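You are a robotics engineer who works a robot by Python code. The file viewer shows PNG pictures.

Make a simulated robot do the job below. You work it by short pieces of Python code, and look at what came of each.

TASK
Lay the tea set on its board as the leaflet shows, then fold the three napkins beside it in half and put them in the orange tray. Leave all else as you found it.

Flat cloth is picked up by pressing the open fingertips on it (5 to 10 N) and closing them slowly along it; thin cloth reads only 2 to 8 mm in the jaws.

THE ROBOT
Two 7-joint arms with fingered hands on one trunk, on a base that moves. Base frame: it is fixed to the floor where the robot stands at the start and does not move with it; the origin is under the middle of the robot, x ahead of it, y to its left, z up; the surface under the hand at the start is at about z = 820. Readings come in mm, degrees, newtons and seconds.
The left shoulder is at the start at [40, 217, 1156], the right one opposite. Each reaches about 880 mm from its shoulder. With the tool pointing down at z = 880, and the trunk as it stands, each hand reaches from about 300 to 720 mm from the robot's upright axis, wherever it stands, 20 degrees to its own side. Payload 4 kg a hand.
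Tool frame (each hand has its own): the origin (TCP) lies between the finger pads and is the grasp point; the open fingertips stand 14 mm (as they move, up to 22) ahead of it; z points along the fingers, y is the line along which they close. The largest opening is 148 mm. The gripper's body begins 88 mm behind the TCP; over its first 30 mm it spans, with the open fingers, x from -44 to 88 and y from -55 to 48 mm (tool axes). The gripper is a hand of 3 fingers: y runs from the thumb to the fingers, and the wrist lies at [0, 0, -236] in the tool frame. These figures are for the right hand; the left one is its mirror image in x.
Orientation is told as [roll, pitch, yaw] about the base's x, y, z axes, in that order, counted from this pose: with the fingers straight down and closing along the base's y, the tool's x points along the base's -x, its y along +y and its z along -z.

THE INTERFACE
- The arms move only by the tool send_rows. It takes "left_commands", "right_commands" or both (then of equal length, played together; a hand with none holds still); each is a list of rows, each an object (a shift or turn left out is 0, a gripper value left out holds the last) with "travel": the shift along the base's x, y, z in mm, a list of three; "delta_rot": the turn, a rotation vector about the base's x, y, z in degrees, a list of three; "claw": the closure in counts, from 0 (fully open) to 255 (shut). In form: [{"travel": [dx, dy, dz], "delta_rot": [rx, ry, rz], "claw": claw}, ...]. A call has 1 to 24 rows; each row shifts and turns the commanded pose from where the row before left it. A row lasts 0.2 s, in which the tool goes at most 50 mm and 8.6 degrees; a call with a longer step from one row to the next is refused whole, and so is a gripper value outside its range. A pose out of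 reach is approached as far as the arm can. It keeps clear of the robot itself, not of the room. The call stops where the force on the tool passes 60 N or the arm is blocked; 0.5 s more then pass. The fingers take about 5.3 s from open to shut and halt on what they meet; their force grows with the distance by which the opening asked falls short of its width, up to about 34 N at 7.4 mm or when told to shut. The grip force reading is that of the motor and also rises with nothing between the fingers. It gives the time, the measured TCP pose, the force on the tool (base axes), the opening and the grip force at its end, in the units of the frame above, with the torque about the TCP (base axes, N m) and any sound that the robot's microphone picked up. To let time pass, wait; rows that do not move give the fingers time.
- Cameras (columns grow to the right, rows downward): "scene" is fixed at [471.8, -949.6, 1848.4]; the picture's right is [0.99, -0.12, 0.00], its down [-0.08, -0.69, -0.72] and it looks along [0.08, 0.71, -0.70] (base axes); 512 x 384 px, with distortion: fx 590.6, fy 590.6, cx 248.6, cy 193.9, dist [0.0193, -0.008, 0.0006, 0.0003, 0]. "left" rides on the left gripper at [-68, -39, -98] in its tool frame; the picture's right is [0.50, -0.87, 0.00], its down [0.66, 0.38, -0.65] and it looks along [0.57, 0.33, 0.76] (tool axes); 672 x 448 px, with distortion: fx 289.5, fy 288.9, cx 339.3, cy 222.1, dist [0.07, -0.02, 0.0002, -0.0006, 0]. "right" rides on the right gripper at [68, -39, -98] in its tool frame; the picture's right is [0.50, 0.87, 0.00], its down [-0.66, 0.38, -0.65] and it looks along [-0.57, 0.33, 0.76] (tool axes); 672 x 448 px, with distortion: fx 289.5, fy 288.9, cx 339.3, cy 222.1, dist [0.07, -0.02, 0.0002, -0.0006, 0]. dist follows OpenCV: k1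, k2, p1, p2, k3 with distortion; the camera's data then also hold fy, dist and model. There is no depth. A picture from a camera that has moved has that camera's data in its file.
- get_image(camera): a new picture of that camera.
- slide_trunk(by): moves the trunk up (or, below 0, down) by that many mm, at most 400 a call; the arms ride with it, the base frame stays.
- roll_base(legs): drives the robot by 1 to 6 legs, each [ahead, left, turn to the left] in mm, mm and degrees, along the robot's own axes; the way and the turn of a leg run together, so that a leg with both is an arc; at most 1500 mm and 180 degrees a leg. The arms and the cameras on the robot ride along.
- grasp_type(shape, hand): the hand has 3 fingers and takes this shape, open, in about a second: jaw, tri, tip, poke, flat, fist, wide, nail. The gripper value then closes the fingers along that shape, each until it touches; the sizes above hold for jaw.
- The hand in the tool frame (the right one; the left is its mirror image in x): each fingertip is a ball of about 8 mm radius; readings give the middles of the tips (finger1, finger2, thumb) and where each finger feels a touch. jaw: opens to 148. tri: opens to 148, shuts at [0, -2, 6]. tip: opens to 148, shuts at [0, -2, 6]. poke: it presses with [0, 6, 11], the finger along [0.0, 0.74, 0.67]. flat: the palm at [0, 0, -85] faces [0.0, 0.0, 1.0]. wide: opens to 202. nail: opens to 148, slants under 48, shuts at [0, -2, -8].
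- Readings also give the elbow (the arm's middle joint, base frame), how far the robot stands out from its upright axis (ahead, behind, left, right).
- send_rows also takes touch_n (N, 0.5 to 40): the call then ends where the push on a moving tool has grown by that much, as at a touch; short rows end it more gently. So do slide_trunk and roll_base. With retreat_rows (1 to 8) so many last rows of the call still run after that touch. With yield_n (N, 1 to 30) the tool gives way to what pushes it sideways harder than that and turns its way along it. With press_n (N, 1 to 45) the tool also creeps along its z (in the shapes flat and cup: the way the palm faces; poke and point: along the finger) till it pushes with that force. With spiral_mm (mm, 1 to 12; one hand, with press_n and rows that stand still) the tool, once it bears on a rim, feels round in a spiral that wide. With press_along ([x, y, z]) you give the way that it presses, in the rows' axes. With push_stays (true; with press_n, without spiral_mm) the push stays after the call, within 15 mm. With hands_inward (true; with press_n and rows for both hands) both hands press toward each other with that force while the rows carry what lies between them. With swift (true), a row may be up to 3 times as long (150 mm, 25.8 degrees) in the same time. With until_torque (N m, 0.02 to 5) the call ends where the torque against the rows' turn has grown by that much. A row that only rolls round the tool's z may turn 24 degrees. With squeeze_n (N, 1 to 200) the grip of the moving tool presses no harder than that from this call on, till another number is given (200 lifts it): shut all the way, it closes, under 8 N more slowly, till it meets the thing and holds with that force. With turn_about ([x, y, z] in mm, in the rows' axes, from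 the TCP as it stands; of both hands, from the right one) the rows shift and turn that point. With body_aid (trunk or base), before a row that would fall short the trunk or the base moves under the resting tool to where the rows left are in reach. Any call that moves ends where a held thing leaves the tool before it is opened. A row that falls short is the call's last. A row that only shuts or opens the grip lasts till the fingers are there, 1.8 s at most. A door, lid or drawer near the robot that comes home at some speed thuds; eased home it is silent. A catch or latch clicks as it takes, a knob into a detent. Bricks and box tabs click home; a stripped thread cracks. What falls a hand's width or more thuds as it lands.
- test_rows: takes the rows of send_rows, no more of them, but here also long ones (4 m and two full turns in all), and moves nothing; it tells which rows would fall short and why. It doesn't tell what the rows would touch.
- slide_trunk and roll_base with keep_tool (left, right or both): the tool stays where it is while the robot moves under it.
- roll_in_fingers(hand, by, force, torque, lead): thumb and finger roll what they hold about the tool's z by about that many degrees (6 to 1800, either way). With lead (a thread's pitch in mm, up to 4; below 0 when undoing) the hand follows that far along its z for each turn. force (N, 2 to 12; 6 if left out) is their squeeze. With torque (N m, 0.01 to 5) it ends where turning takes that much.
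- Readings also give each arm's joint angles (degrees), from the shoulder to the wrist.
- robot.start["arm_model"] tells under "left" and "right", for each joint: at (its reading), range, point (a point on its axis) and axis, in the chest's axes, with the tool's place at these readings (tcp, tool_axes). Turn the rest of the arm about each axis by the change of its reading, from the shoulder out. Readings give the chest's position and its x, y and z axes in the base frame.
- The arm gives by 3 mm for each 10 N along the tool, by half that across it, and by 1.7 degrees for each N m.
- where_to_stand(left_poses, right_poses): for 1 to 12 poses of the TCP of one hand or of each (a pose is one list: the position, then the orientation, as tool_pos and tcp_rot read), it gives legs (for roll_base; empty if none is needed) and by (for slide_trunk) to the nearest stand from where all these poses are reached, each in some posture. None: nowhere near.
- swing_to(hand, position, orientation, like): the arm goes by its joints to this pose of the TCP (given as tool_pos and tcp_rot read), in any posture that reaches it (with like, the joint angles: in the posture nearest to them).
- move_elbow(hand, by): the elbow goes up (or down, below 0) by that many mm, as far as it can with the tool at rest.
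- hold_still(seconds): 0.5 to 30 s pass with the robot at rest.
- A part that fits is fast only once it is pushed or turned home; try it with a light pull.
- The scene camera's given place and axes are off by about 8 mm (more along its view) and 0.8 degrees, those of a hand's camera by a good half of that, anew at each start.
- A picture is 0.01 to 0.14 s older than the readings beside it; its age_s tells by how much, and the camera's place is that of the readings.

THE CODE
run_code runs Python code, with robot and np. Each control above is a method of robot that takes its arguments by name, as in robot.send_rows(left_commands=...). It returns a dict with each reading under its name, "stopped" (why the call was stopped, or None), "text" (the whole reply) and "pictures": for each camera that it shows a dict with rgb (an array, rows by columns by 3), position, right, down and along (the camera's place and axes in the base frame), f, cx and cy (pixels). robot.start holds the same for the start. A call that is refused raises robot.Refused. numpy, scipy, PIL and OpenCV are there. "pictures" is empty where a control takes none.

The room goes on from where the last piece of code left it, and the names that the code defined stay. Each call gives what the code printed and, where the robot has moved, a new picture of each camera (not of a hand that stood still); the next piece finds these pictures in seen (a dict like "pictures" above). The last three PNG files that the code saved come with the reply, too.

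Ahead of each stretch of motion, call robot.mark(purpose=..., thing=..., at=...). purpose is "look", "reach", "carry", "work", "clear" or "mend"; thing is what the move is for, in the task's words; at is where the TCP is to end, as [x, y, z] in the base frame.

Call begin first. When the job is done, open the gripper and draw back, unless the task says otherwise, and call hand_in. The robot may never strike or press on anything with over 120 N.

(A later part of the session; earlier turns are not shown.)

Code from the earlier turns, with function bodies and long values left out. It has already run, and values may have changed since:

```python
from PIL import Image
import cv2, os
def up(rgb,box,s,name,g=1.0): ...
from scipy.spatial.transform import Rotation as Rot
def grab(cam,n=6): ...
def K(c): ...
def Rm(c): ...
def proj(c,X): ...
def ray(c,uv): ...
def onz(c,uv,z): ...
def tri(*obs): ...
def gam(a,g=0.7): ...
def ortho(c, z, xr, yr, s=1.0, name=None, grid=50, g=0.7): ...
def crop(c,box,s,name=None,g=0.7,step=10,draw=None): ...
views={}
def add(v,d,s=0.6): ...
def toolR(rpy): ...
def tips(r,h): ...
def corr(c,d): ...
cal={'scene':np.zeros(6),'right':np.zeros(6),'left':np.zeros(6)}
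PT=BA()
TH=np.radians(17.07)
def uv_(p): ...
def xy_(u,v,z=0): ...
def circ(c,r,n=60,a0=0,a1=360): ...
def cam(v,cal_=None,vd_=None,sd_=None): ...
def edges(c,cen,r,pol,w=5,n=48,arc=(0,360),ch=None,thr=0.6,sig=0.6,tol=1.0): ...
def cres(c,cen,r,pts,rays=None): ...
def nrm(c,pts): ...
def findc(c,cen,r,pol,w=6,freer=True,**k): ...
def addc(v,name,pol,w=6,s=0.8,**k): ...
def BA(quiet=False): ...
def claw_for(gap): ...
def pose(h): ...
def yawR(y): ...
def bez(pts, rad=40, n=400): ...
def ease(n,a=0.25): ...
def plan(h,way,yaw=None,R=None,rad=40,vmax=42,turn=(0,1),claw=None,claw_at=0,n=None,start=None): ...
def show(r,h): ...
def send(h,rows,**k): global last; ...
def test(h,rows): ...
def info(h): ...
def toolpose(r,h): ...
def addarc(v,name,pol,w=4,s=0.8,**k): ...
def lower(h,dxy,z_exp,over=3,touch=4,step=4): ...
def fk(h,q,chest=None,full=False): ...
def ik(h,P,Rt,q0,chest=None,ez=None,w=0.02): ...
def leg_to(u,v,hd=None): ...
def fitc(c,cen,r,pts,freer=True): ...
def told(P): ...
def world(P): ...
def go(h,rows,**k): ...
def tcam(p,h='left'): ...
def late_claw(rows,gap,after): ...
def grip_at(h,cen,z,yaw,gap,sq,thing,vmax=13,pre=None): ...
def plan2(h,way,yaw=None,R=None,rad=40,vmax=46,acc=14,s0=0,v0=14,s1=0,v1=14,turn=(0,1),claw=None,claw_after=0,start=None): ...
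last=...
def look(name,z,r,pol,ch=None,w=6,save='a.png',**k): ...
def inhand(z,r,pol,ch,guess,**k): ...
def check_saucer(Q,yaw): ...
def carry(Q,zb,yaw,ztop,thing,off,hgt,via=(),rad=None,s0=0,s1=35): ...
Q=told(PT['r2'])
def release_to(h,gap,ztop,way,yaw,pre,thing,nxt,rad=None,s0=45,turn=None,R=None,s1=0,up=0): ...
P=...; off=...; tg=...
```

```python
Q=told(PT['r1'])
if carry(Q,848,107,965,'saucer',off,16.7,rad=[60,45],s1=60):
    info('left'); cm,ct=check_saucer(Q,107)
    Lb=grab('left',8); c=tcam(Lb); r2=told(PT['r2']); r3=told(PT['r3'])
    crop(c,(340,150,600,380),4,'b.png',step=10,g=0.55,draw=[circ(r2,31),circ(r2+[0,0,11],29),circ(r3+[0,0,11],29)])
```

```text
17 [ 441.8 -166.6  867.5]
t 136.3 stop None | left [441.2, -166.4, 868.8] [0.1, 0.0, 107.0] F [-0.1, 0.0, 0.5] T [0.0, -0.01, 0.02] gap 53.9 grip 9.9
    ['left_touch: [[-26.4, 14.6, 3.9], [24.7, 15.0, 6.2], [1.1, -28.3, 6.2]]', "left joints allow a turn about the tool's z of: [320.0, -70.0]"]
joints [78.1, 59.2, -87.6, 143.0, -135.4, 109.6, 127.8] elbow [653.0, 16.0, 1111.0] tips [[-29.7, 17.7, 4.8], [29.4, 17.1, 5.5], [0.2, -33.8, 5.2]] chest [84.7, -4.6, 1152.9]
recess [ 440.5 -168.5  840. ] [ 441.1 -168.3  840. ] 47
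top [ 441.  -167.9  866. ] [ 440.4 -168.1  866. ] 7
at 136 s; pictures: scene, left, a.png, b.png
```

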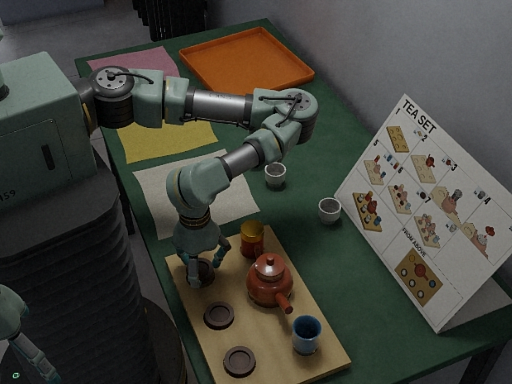

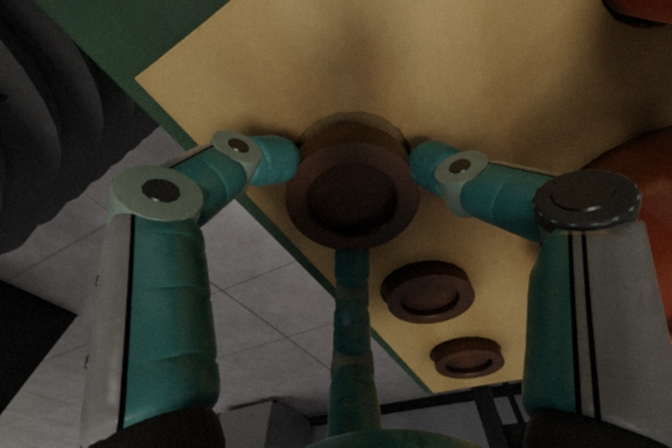

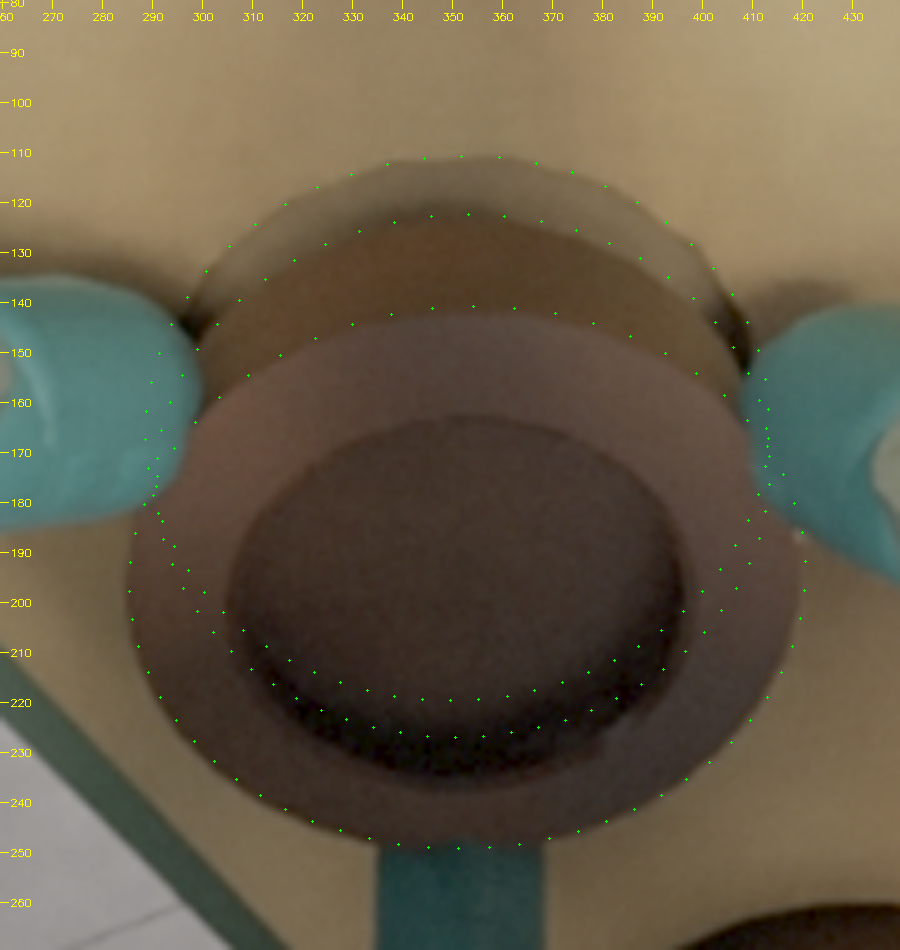

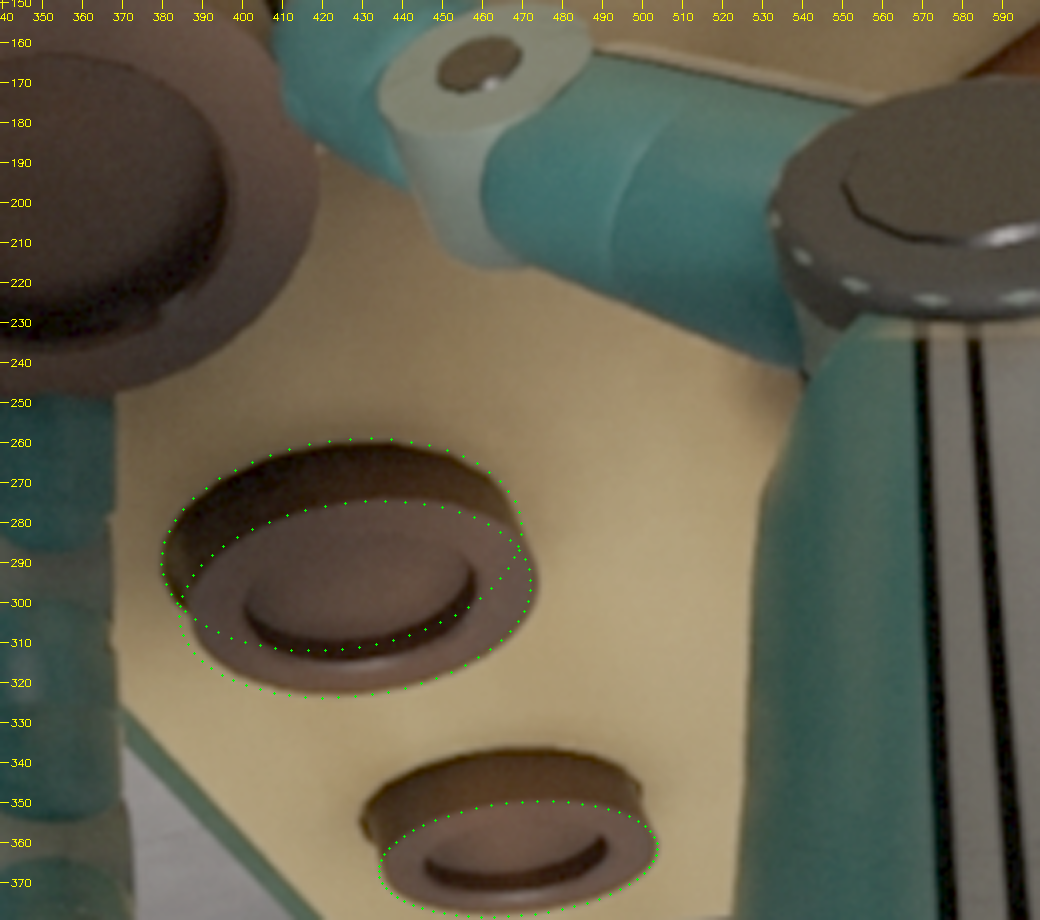

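```python
robot.mark(purpose='carry',thing='saucer',at=[441,-166.8,855.5])
lower('left',[-0.2,-0.4],855.6,over=0.5,touch=3,step=3)
if last['left_tool_pos'][2]<857.5:
  P=told(PT['cC']); tg=[P[0],P[1],915]
  if release_to('left',70,965,[[P[0]-25,P[1]-10,965],tg],147,80,'saucer','cup',rad=[40,60],s0=40,s1=20):
    info('left'); cen=look('cC',867.5,24.4,2)
    Sx=grab('scene',8); cs=corr(Sx,cal['scene'])
    for k in ('r1','r2','r3'):
        cc,rr,p_,e=findc(cs,PT[k]+[0,0,11],19.3,1,w=2,arc=(10,170),freer=False); print(k,(cc-PT[k]).round(1))
    crop(cs,(175,250,265,384),7,'b.png',step=10,draw=[circ(PT[k]+[0,0,11],29) for k in ('r1','r2','r3')])
```

```text
t 137.8 stop None | left [441.1, -167.2, 855.5] [0.1, 0.0, 106.9] F [-0.1, 0.4, 1.9] T [0.01, 0.0, 0.02] gap 53.9 grip 10.0
    ['left_touch: [[-26.1, 14.3, 6.8], [24.5, 15.0, 6.8], [1.7, -26.9, 6.2]]', "left joints allow a turn about the tool's z of: [320.0, -70.0]"]
t 139.5 stop None | left [441.1, -167.5, 855.9] [0.2, -0.1, 106.9] F [0.3, -0.4, 3.2] T [-0.06, 0.1, 0.0] gap 72.2 grip 0.0
    ['left_touch: [[-40.7, 22.0, 14.2], [38.8, 20.5, 15.4], -]', "left joints allow a turn about the tool's z of: [320.0, -70.0]"]
15
t 143.5 stop None | left [748.5, -16.6, 912.9] [-0.1, 0.1, 147.2] F [0.1, 0.2, 0.1] T [-0.03, 0.01, 0.03] gap 79.7 grip 0.0
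    ["left joints allow a turn about the tool's z of: [260.0, -80.0]"]
joints [83.4, 95.0, -84.9, 101.4, -124.0, 107.0, 92.1] elbow [617.0, 234.0, 1159.0] tips [[-40.8, 24.8, 5.9], [40.0, 23.9, 6.4], [-0.6, -47.9, 6.7]] chest [85.3, -3.4, 1155.3]
look cC prior [747.8 -17.3 867.5] seen [747.5 -17.  867.5] 25.3 47
r1 [ 0.3  0.8 11. ]
r2 [ 2.   1.6 11. ]
r3 [ 0.6  1.9 11. ]
at 144 s; pictures: scene, left, a.png, b.png
```

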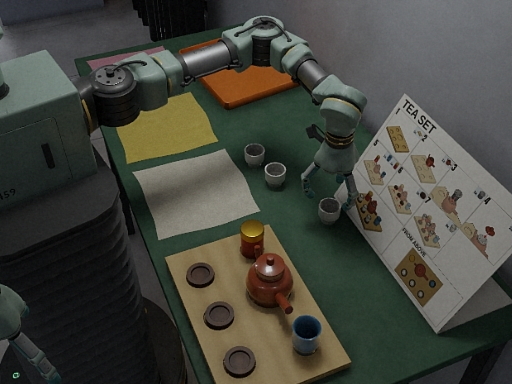

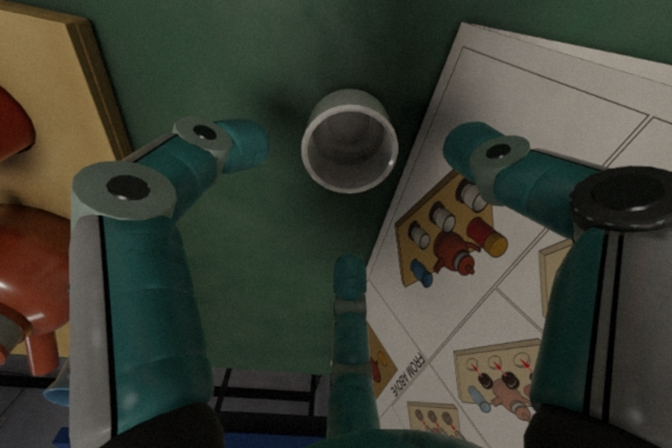

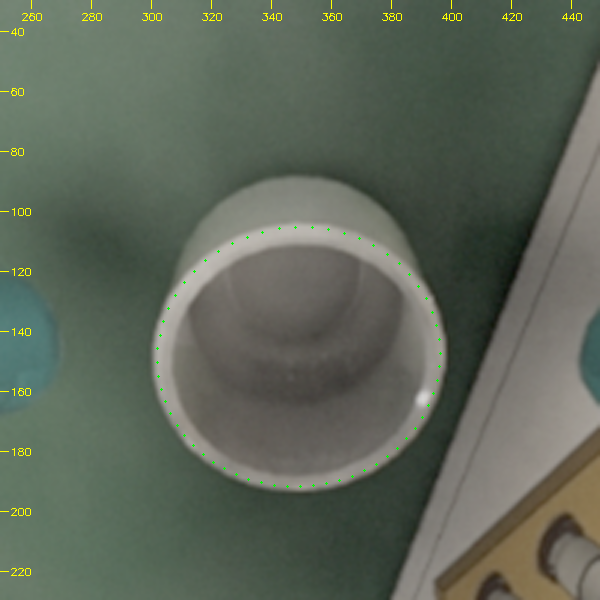

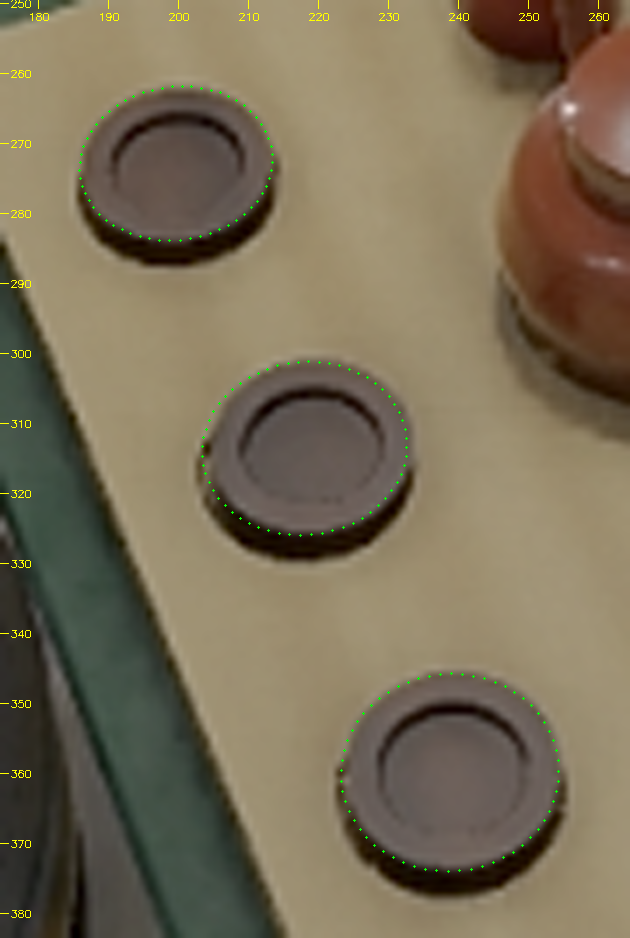

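```python
def check_cup(Q,yaw):
    L=grab('left',8); c=tcam(L); p0,R0_=toolpose(last,'left'); sc=p0+R0_@off; a=yaw-30
    cm,rm,p_,e=findc(c,Q,29,0,w=4,arc=(a-60,a+60),freer=False,thr=0.7,ch=(0.3,0.7,0)); print('saucer',cm.round(1),Q.round(1),len(p_))
    ct,rb,p_,e=findc(c,sc,25.8,-1,w=3,freer=False,thr=1,arc=(a+70,a+290)); print('top',ct.round(1),sc.round(1),len(p_))
    crop(c,(260,80,440,270),5,'a.png',step=10,g=0.55,draw=[circ(cm,29),circ(cm,19.3),circ(ct,25.8)])
    return cm,ct
if grip_at('left',cen,864,147,36,9,'cup'):
    off=inhand(867.5,25.8,-1,None,cen,arc=(190,410))
    Q=told(PT['r3']+[0.3,0.2,11])
    if carry(Q,859,147,1012,'cup',off,47,rad=[70,70],s1=60,s0=30):
        info('left'); cm,ct=check_cup(Q,147)
```

```text
t 145.0 stop None | left [747.2, -15.9, 865.4] [0.0, 0.1, 147.2] F [-0.2, -0.1, 0.8] T [0.03, -0.04, 0.01] gap 79.7 grip 0.1
    ["left joints allow a turn about the tool's z of: [270.0, -70.0]"]
t 146.3 stop None | left [747.5, -15.1, 864.4] [-0.1, 0.1, 147.2] F [-0.6, 0.0, 0.5] T [-0.01, -0.11, 0.02] gap 47.7 grip 9.1
    ['left_touch: [[-21.6, 12.4, 5.5], [22.4, 12.6, 5.4], [1.0, -25.3, 5.3]]', "left joints allow a turn about the tool's z of: [270.0, -70.0]"]
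joints [79.2, 94.5, -90.1, 100.9, -119.9, 94.5, 97.9] elbow [618.0, 231.0, 1156.0] tips [[-27.6, 15.0, 4.4], [27.3, 15.7, 4.6], [-0.3, -29.8, 4.7]] chest [85.3, -3.5, 1155.3]
in hand [ 2.28  1.71 -3.1 ] 41
22 [ 504.6 -375.8  902.9]
t 152.3 stop None | left [504.6, -376.3, 903.4] [0.0, 0.0, 146.8] F [0.0, 0.1, 0.2] T [-0.02, -0.01, 0.02] gap 47.7 grip 9.0
    ['left_touch: [[-20.3, 12.3, 5.1], [23.1, 13.6, 5.1], [1.9, -25.6, 6.0]]', "left joints allow a turn about the tool's z of: [320.0, -50.0]"]
joints [78.2, 36.9, -74.0, 95.0, -141.8, 123.5, 132.4] elbow [607.0, -116.0, 1101.0] tips [[-25.9, 15.2, 5.0], [27.3, 15.7, 4.6], [-0.3, -29.8, 4.7]] chest [84.7, -5.6, 1154.8]
saucer [ 506.1 -378.2  851. ] [ 505.5 -378.5  851. ] 38
top [ 505.6 -379.4  906.5] [ 505.6 -379.   906.5] 38
at 152 s; pictures: scene, left, a.png
```

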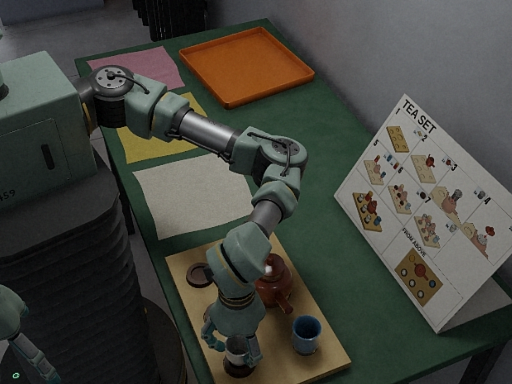

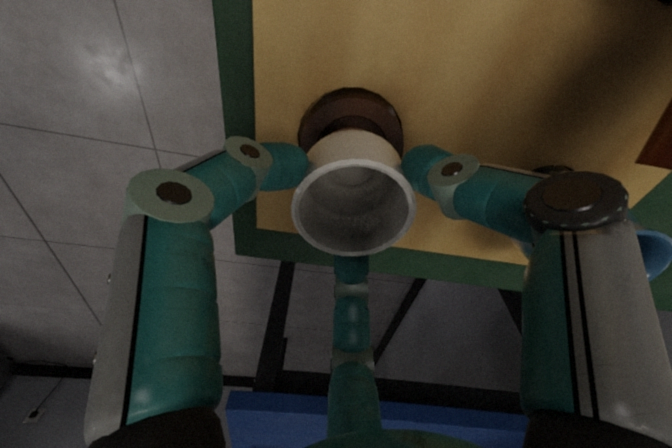

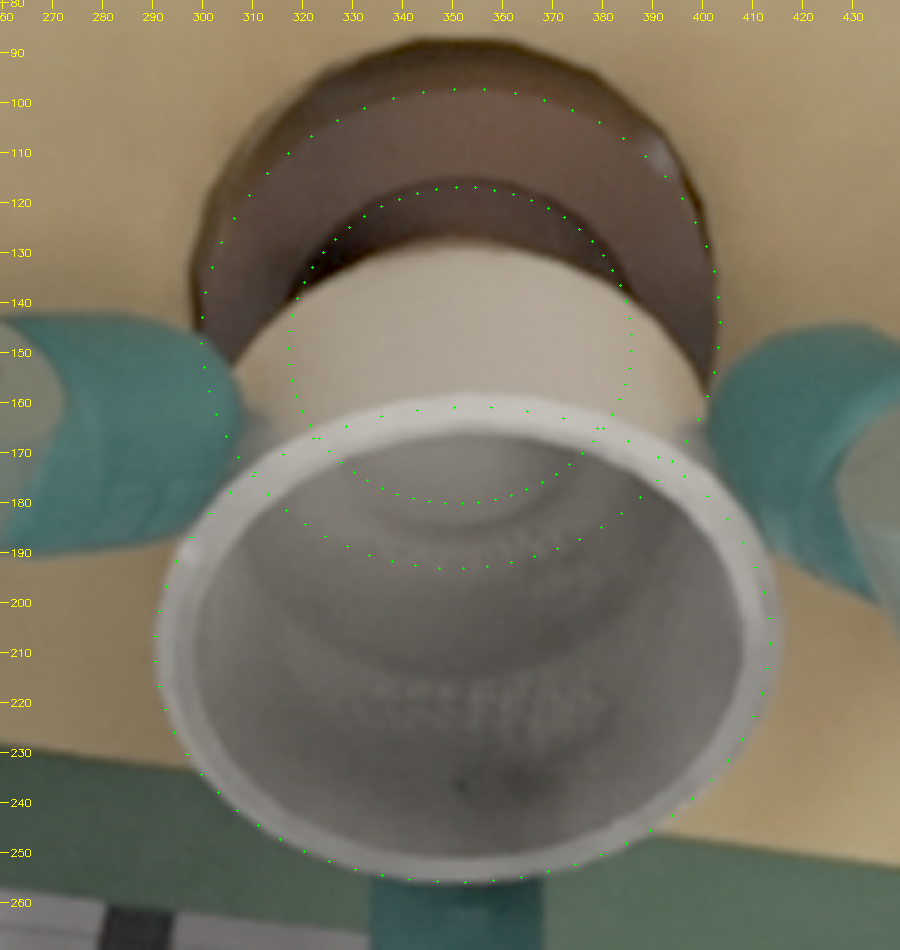

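```python
robot.mark(purpose='carry',thing='cup',at=[504.9,-375.4,890])
lower('left',[0.3,0.9],890,over=3,touch=3,step=3)
```

```text
t 154.4 stop stopped in row 6 (left hand): the force on the tool changed by as much as was asked; the commanded pose now lies on the row's line, as far along as the tool got | left [504.4, -375.5, 888.9] [0.0, 0.0, 146.8] F [0.6, 0.5, 2.0] T [-0.02, 0.0, 0.02] gap 47.7 grip 9.2
    ['left_touch: [[-20.8, 12.6, 5.1], [23.5, 13.3, 4.7], [0.8, -25.0, 5.7]]', "left joints allow a turn about the tool's z of: [320.0, -50.0]", "stopped in row 6 (left hand): the force on the tool changed by as much as was asked; the commanded pose now lies on the row's line, as far along as the tool got"]
at 154 s; pictures: scene, left
```

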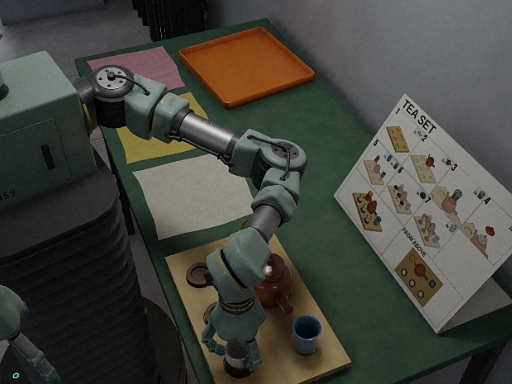

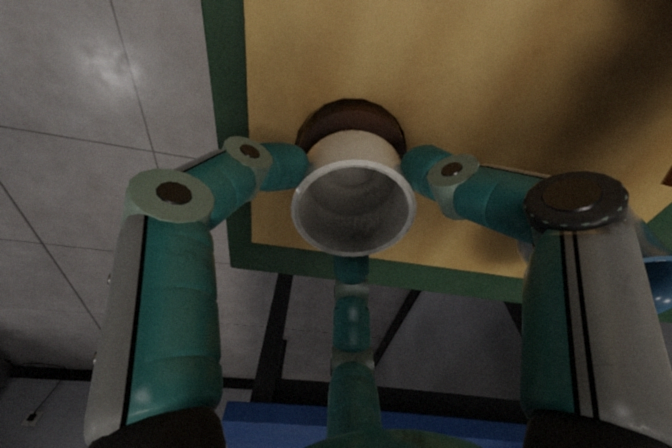

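```python
P=told(PT['cB']); tg=[P[0],P[1],915]
if release_to('left',76,988,[[P[0]-10,P[1]-25,988],tg],149,78,'cup','cup',rad=[50,60],s0=35,s1=15):
    info('left'); cen=look('cB',867.5,25.2,2,save='b.png')
    if cen is not None and grip_at('left',cen,864,149,36,9,'cup'):
        off=inhand(867.5,26.3,-1,None,cen,arc=(190,410))
        Q=told(PT['r2']+[1.6,0.3,11])
        if carry(Q,859,140,1000,'cup',off,47,rad=[70,50],s1=70,s0=30):
            info('left'); cm,ct=check_cup(Q,140)
```

```text
t 155.8 stop None | left [504.3, -375.4, 888.4] [0.0, 0.0, 146.8] F [-0.2, 0.0, 0.3] T [0.0, -0.03, 0.01] gap 76.0 grip 0.0
    ["left joints allow a turn about the tool's z of: [320.0, -50.0]"]
19
t 160.2 stop None | left [639.7, 119.6, 915.3] [0.2, 0.0, 148.7] F [-0.4, 0.1, 0.3] T [-0.01, -0.07, 0.02] gap 77.5 grip 0.0
    ["left joints allow a turn about the tool's z of: [270.0, -110.0]"]
joints [85.2, 122.7, -88.8, 126.9, -122.2, 103.9, 92.9] elbow [501.0, 365.0, 1171.0] tips [[-40.2, 23.5, 5.3], [38.9, 24.0, 4.8], [-0.2, -46.8, 5.9]] chest [84.6, -2.6, 1155.5]
look cB prior [639.  119.2 867.5] seen [639.4 118.5 867.5] 24.3 30
t 161.7 stop None | left [640.0, 120.3, 864.3] [0.2, -0.2, 149.2] F [-0.3, -0.4, 0.4] T [0.08, -0.04, 0.02] gap 77.5 grip 0.0
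    ["left joints allow a turn about the tool's z of: [280.0, -110.0]"]
t 162.7 stop None | left [639.9, 120.1, 864.0] [0.2, -0.2, 149.2] F [-0.6, -0.6, 0.4] T [0.1, -0.11, 0.02] gap 49.9 grip 8.8
    ['left_touch: [[-21.0, 13.1, 5.1], [22.1, 12.5, 4.6], [0.6, -24.8, 4.9]]', "left joints allow a turn about the tool's z of: [280.0, -110.0]"]
joints [87.5, 121.5, -100.5, 125.8, -124.6, 94.3, 98.2] elbow [506.0, 362.0, 1158.0] tips [[-27.2, 15.1, 5.0], [26.8, 15.5, 5.8], [-0.8, -30.9, 4.5]] chest [84.7, -2.6, 1155.5]
in hand [ 2.21  1.09 -3.5 ] 48
21 [ 473.8 -270.7  902.5]
t 167.5 stop None | left [473.5, -271.2, 902.9] [-0.4, 0.0, 139.9] F [0.3, 0.1, 0.4] T [-0.02, 0.06, 0.01] gap 49.3 grip 9.0
    ['left_touch: [[-21.5, 12.8, 4.8], [21.8, 13.0, 5.0], [0.6, -25.5, 4.8]]', "left joints allow a turn about the tool's z of: [330.0, -50.0]"]
joints [72.3, 47.6, -69.5, 121.1, -143.0, 128.7, 136.9] elbow [634.0, -49.0, 1086.0] tips [[-27.2, 15.1, 5.0], [26.8, 15.5, 5.8], [-0.8, -30.9, 4.5]] chest [84.7, -5.2, 1156.2]
saucer [ 475. -273.  851.] [ 474.8 -273.   851. ] 34
top [ 474.2 -273.4  906.4] [ 474.5 -273.5  906.4] 35
at 167 s; pictures: scene, left, b.png, a.png
```

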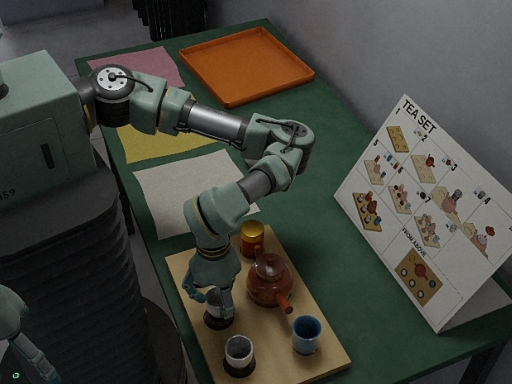

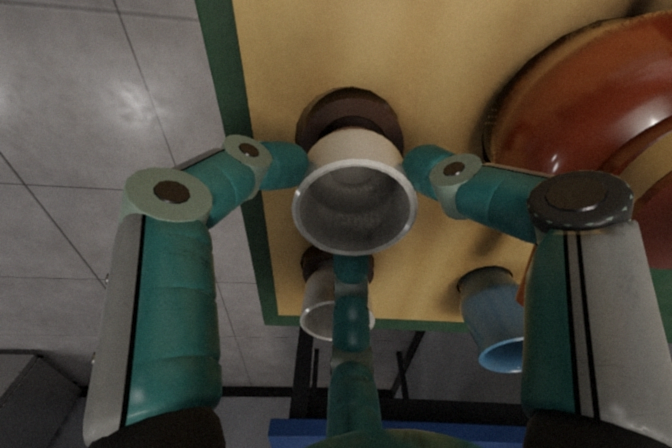

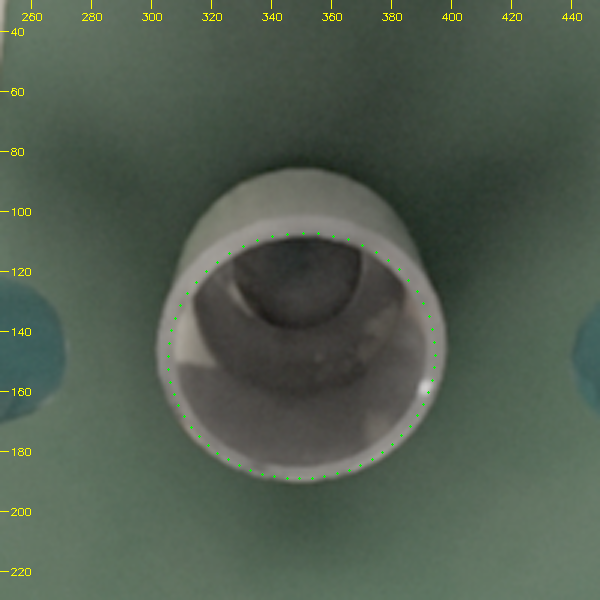

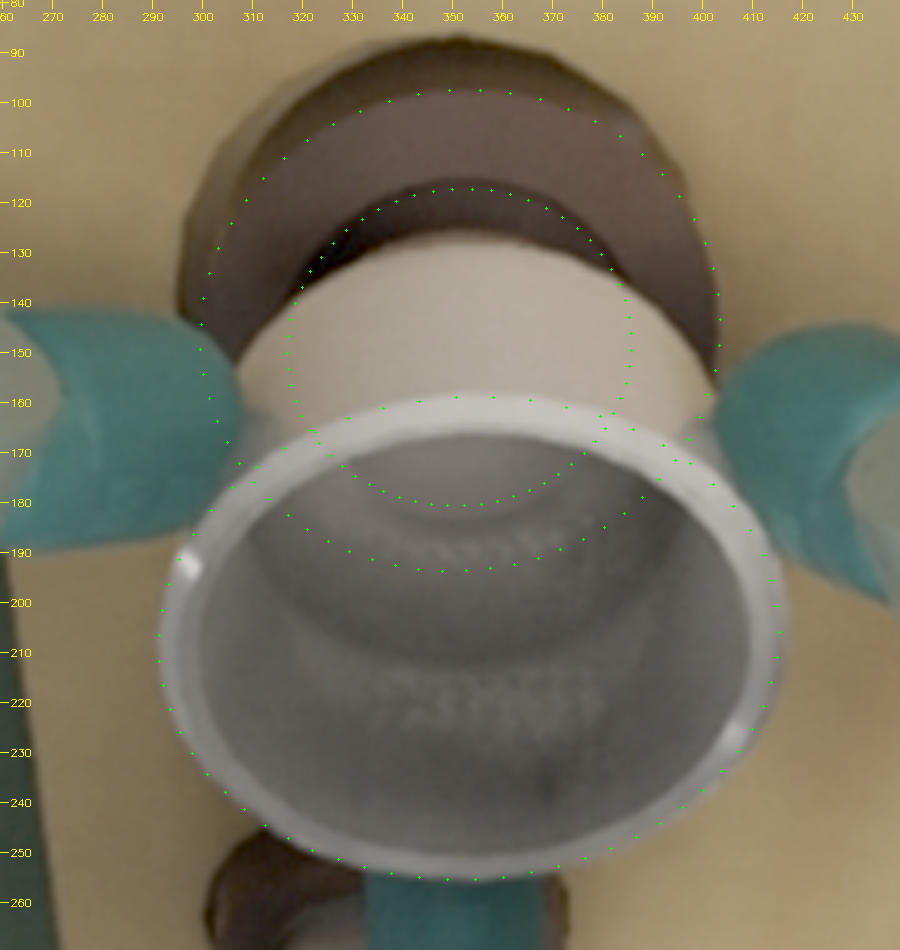

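```python
robot.mark(purpose='carry',thing='cup',at=[474,-270.6,889])
lower('left',[0.5,0.6],889,over=2.5,touch=3,step=3)
if last['left_tool_pos'][2]<891:
  P=told(PT['cA']); tg=[P[0],P[1],915]
  if release_to('left',74,962,[[P[0]-10,P[1]-30,955],tg],135,78,'cup','cup',rad=[30,60],s0=40,s1=15):
    info('left'); cen=look('cA',867.5,24.8,2,save='b.png')
    if cen is not None and grip_at('left',cen,864,135,36,9,'cup'):
        off=inhand(867.5,26.3,-1,None,cen,arc=(190,410))
        Q=told(PT['r1']+[0.1,-0.3,11])
        if carry(Q,859,120,965,'cup',off,47,rad=[60,40],s1=45,s0=30):
            info('left'); cm,ct=check_cup(Q,120)
```

```text
t 169.6 stop stopped in row 6 (left hand): the force on the tool changed by as much as was asked; the commanded pose now lies on the row's line, as far along as the tool got | left [474.0, -270.4, 888.5] [-0.4, 0.1, 139.9] F [-0.2, 0.0, 2.2] T [-0.01, -0.06, 0.02] gap 49.3 grip 8.6
    ['left_touch: [[-22.1, 12.5, 5.7], [22.3, 10.8, 5.8], [0.4, -24.8, 4.9]]', "left joints allow a turn about the tool's z of: [330.0, -50.0]", "stopped in row 6 (left hand): the force on the tool changed by as much as was asked; the commanded pose now lies on the row's line, as far along as the tool got"]
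t 170.8 stop None | left [473.8, -271.0, 888.1] [-0.4, 0.1, 139.9] F [-0.2, 0.0, 0.5] T [0.02, -0.05, 0.02] gap 72.2 grip 0.0
    ["left joints allow a turn about the tool's z of: [330.0, -50.0]"]
17
NOT SENT left hand would fall short: row 10, 11, 12 (row 10: joint 4 at its end (1 is at the shoulder); short by 46.0 mm and 1.0 degrees; another posture of the arm reaches the last pose; with body_aid the robot looks for a place from which the rows are in reach)
left fingertips at the last pose, as now bent (base frame): [[554.0, 209.0, 909.0], [608.0, 155.0, 909.0], [627.0, 229.0, 909.0]]
at 171 s; pictures: scene, left
```

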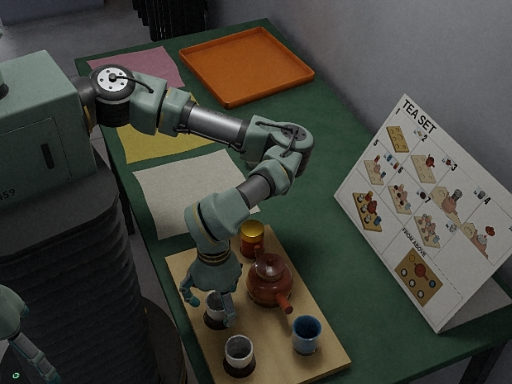

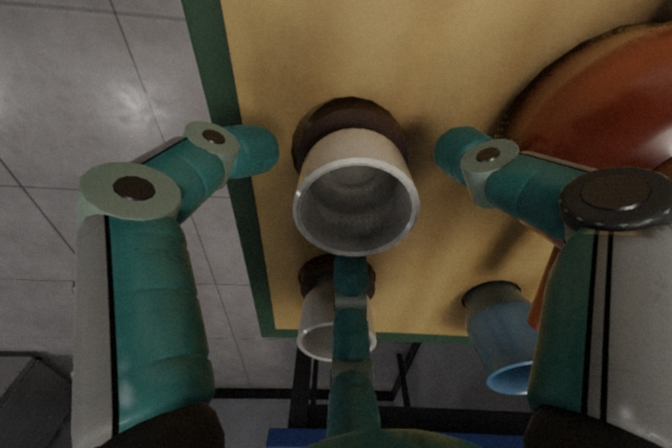

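```python
p,_=pose('left'); P=told(PT['cA']); tg=[P[0],P[1],915]
way=[[p[0],p[1],978],xy_(560,-235,978),[P[0]+2,P[1]-25,950],tg]
rows=plan2('left',way,yaw=135,rad=[35,130,50],s0=45,v0=16,s1=15,turn=(0.15,0.9),claw=claw_for(78),claw_after=90)
robot.mark(purpose='reach',thing='cup',at=tg); print(len(rows))
if go('left',rows):
    info('left'); cen=look('cA',867.5,24.8,2,save='b.png')
    if cen is not None and grip_at('left',cen,864,135,36,9,'cup'):
        off=inhand(867.5,26.3,-1,None,cen,arc=(190,410))
        Q=told(PT['r1']+[0.1,-0.3,11])
        if carry(Q,859,120,975,'cup',off,47,via=[xy_(560,-262,975)],rad=[60,110,40],s1=45,s0=30):
            info('left'); cm,ct=check_cup(Q,120)
```

```text
18
t 175.0 stop None | left [596.5, 197.5, 915.6] [0.3, 0.0, 135.2] F [0.0, -0.1, 0.4] T [0.01, 0.0, 0.02] gap 77.2 grip 0.1
    ["left joints allow a turn about the tool's z of: [250.0, -140.0]"]
joints [79.4, 138.2, -90.2, 130.8, -117.0, 94.8, 71.6] elbow [414.0, 406.0, 1204.1] tips [[-39.9, 22.8, 5.7], [40.1, 22.6, 6.2], [-0.4, -47.3, 6.6]] chest [84.1, -2.3, 1156.5]
look cA prior [595.8 197.2 867.5] seen [594.8 196.8 867.5] 24.3 30
t 176.4 stop None | left [595.9, 198.0, 863.3] [-0.3, -0.1, 135.2] F [0.0, 0.1, 0.6] T [-0.01, 0.0, 0.01] gap 77.2 grip 0.0
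    ["left joints allow a turn about the tool's z of: [270.0, -130.0]"]
t 177.5 stop None | left [595.8, 198.1, 863.1] [-0.4, -0.1, 135.3] F [0.3, 0.5, 0.8] T [-0.07, 0.04, 0.01] gap 47.7 grip 8.6
    ['left_touch: [[-21.4, 13.1, 5.1], [20.3, 12.2, 4.7], [-1.6, -25.1, 5.5]]', "left joints allow a turn about the tool's z of: [270.0, -130.0]"]
joints [83.0, 136.3, -102.0, 130.4, -123.3, 88.0, 76.7] elbow [423.0, 405.0, 1181.0] tips [[-27.2, 14.7, 6.7], [26.8, 15.2, 5.4], [0.4, -31.2, 5.2]] chest [84.2, -2.3, 1156.5]
in hand [ 1.39  1.09 -4.41] 46
20 [ 441.4 -166.8  901.6]
t 182.1 stop None | left [441.5, -166.5, 902.7] [0.0, 0.1, 119.5] F [0.3, 0.5, 0.2] T [-0.08, 0.04, 0.01] gap 47.4 grip 8.9
    ['left_touch: [[-22.2, 13.0, 5.4], [22.6, 11.6, 4.8], [-1.3, -25.3, 4.4]]', "left joints allow a turn about the tool's z of: [330.0, -60.0]"]
joints [63.9, 56.4, -61.9, 143.8, -142.7, 132.3, 126.9] elbow [645.0, 13.0, 1072.0] tips [[-27.2, 14.7, 6.7], [26.9, 14.1, 5.8], [0.4, -31.2, 5.2]] chest [84.6, -4.6, 1156.9]
saucer [ 440.8 -168.8  851. ] [ 441.2 -168.6  851. ] 44
top [ 441.1 -168.6  907.1] [ 441.2 -168.2  907.1] 39
at 182 s; pictures: scene, left, b.png, a.png
```

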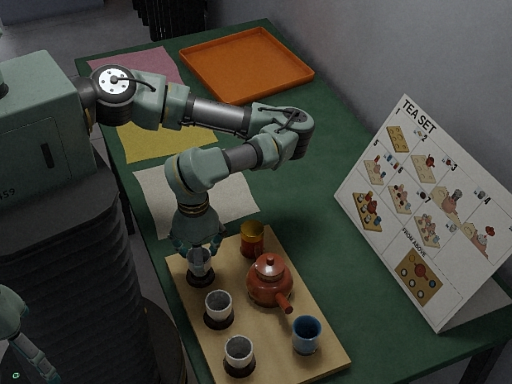

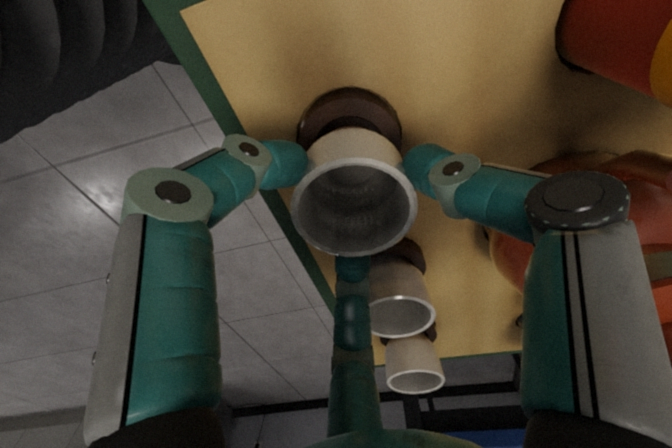

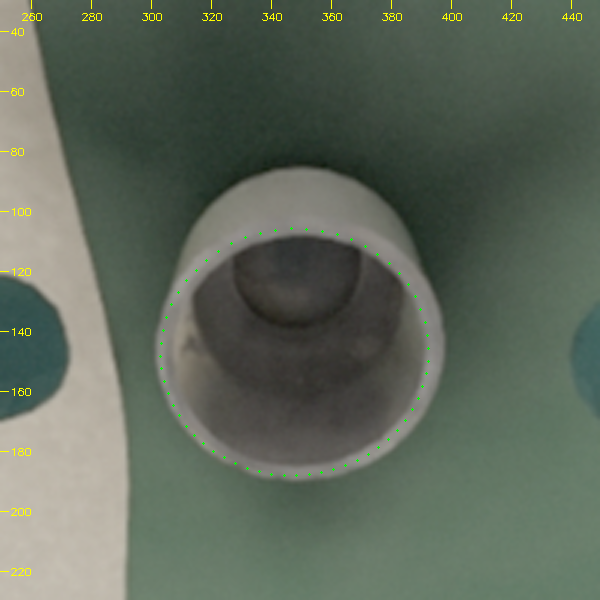

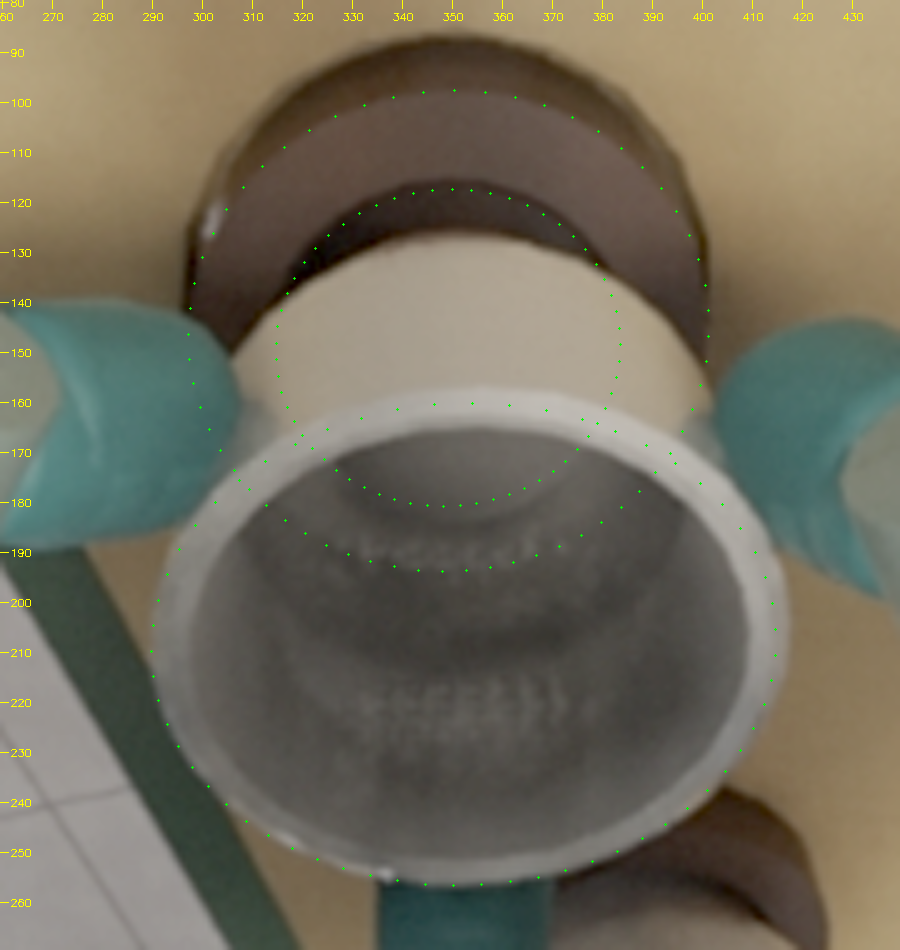

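```python
robot.mark(purpose='carry',thing='cup',at=[441,-166.7,888])
lower('left',[-0.6,-0.2],888,over=2.5,touch=3,step=3)
if last['left_tool_pos'][2]<890.5:
    p,_=pose('left')
    robot.mark(purpose='clear',thing='cup',at=[p[0],p[1],985])
    send('left',[dict(claw=claw_for(76))])
    go('left',plan2('left',[[p[0]+1,p[1]-1,990]],s0=35,v0=16,vmax=30)); info('left')
Sx=grab('scene',8); cs=corr(Sx,cal['scene']); views['S19']=('scene',Sx,3)
crop(cs,(160,200,360,384),5,'a.png',step=0)
def orthoT(c,z,ur,vr,s=1.0,name=None,grid=50,g=0.7,draw=None):
    c2=dict(c); R=Rot.from_euler('z',-TH).as_matrix()
    for k in ('position','right','down','along'): c2[k]=R@np.array(c[k])
    im=ortho(c2,z,ur,vr,s,None,grid,g)
    if draw is not None:
        for u,v in draw: cv2.circle(im,(int(round((vr[1]-v)*s)),int(round((ur[1]-u)*s))),2,(255,0,0),-1)
    if name: Image.fromarray(im).save(name)
    return im
orthoT(cs,821.5,(270,1000),(-260,740),1.3,'b.png')
```

```text
t 184.1 stop stopped in row 6 (left hand): the force on the tool changed by as much as was asked; the commanded pose now lies on the row's line, as far along as the tool got | left [440.8, -166.7, 887.7] [0.0, 0.1, 119.5] F [-0.7, -0.3, 2.5] T [0.01, -0.09, 0.01] gap 47.1 grip 9.1
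    ['left_touch: [[-23.4, 12.4, 5.0], [21.0, 13.2, 5.0], [0.0, -25.5, 4.3]]', "left joints allow a turn about the tool's z of: [330.0, -60.0]", "stopped in row 6 (left hand): the force on the tool changed by as much as was asked; the commanded pose now lies on the row's line, as far along as the tool got"]
t 185.4 stop None | left [440.7, -167.3, 887.3] [0.0, 0.1, 119.5] F [-0.3, 0.2, 0.5] T [-0.03, -0.03, 0.01] gap 75.3 grip 0.1
    ["left joints allow a turn about the tool's z of: [330.0, -60.0]"]
t 187.3 stop None | left [441.6, -167.5, 990.1] [0.0, 0.2, 119.5] F [-0.1, -0.1, 0.3] T [0.02, -0.02, 0.01] gap 75.6 grip 0.0
    ["left joints allow a turn about the tool's z of: [310.0, -60.0]"]
joints [77.9, 54.4, -56.2, 142.1, -131.2, 142.4, 124.4] elbow [650.0, -11.0, 1125.0] tips [[-39.5, 22.7, 6.3], [38.8, 22.9, 5.4], [0.0, -45.0, 5.9]] chest [84.6, -4.7, 1156.9]
at 187 s; pictures: scene, left, a.png, b.png
```

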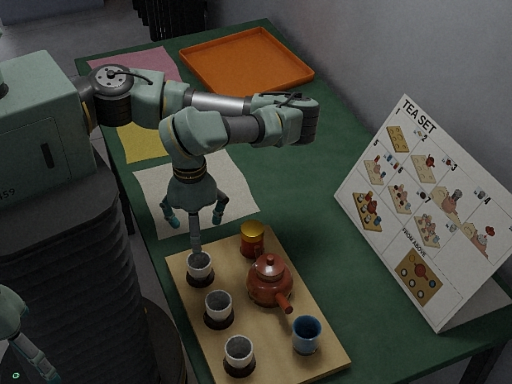

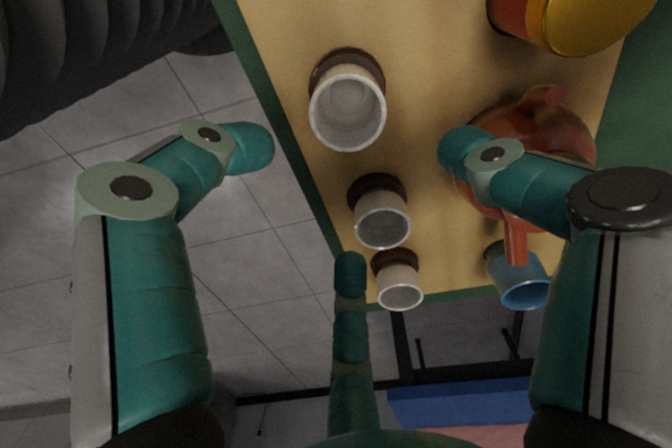

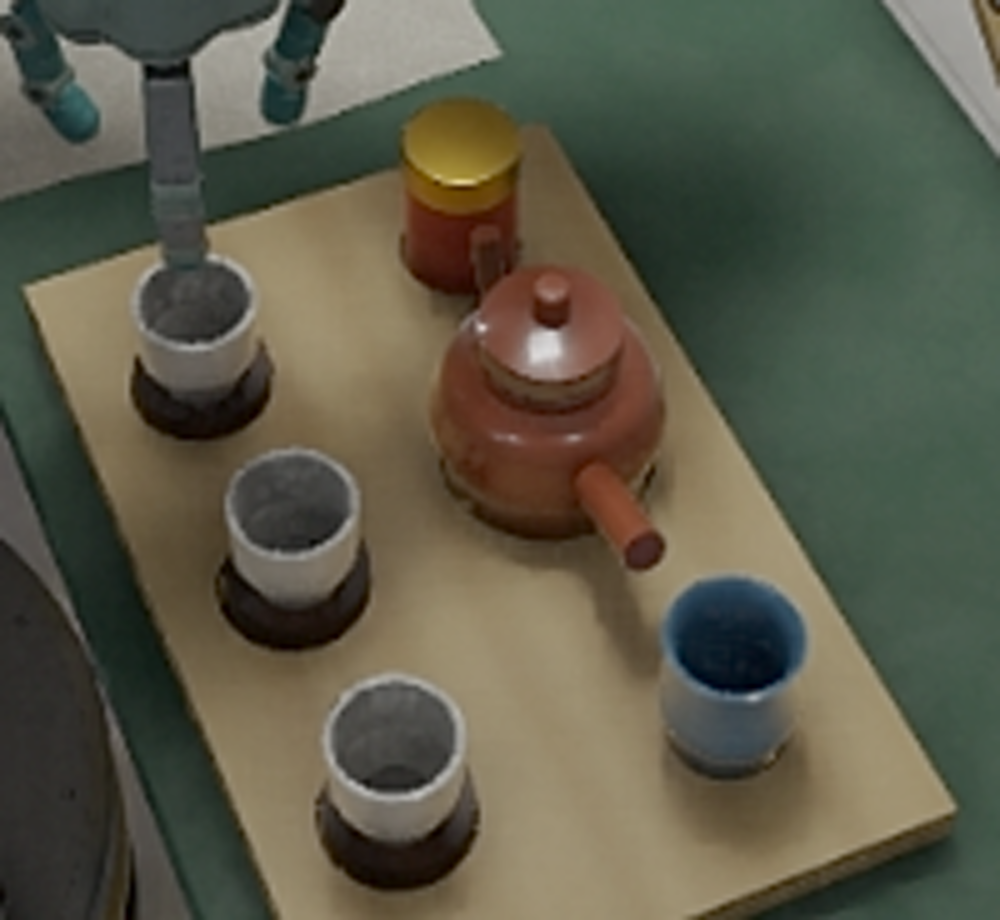

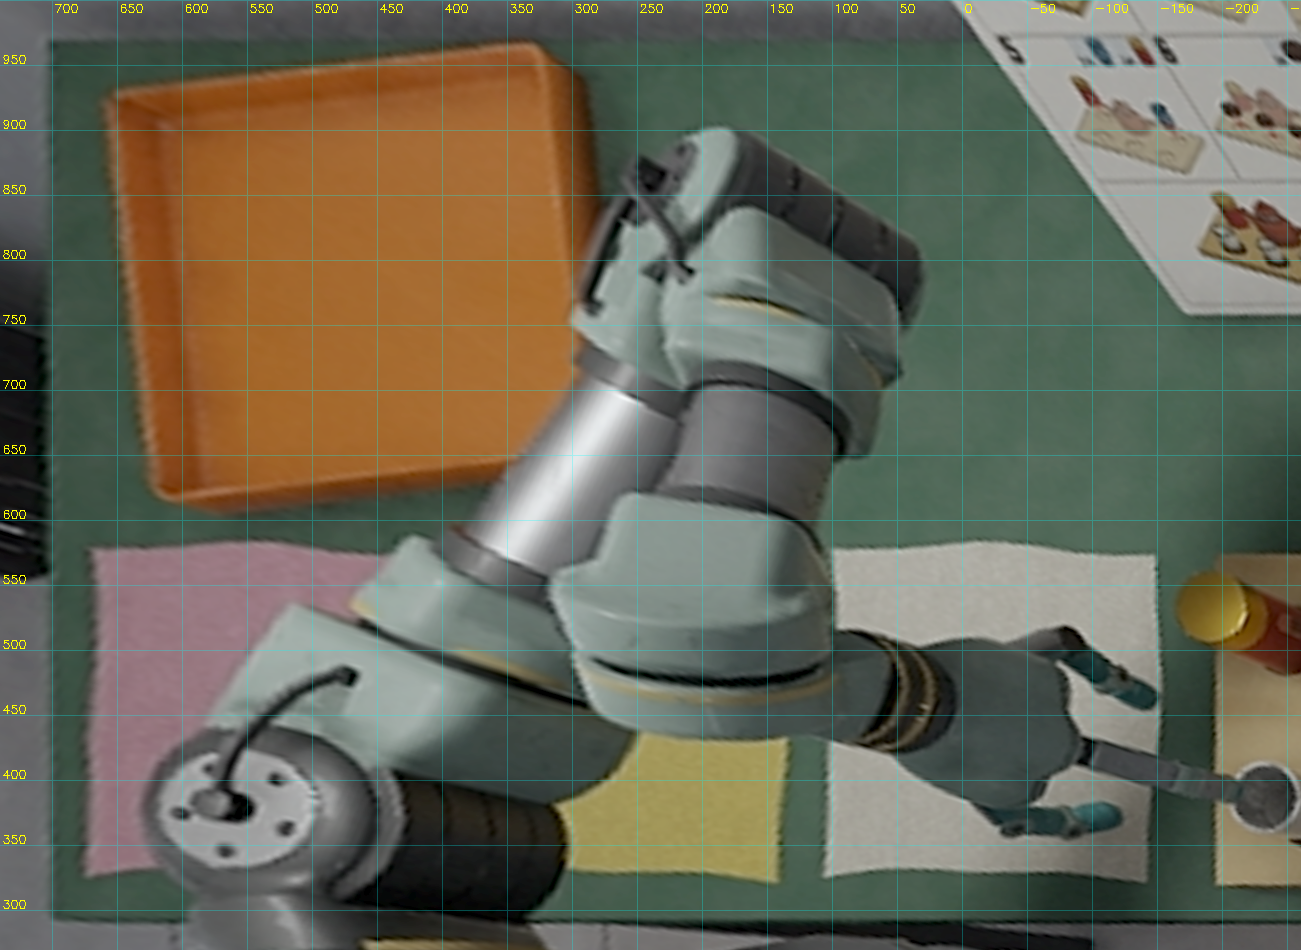

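```python
a=orthoT(cam('S18'),821.5,(580,1000),(220,700),1.5)
b=orthoT(cam('S18'),845,(580,1000),(220,700),1.5)
Image.fromarray(np.hstack([a,b])).save('a.png')
crop(cam('S18'),(60,0,330,130),5,'b.png',step=10,g=0.5)
crop(cam('L1'),(200,330,560,448),4,'c.png',step=10,g=0.5)
for k in ('wNL','wNR','wFL','wFR','yNL','yNR','yFR','pNL','pNR'): print(k,uv_(PT[k]),end='; ')
```

```text
wNL [325.2 108.5]; wNR [ 321.3 -141.1]; wFL [578.  102.1]; wFR [ 574.  -147.6]; yNL [326.5 392.9]; yNR [321.1 143.5]; yFR [573.6 136.8]; pNL [325.  675.2]; pNR [322.1 427.4];
at 187 s; pictures: a.png, b.png, c.png
```

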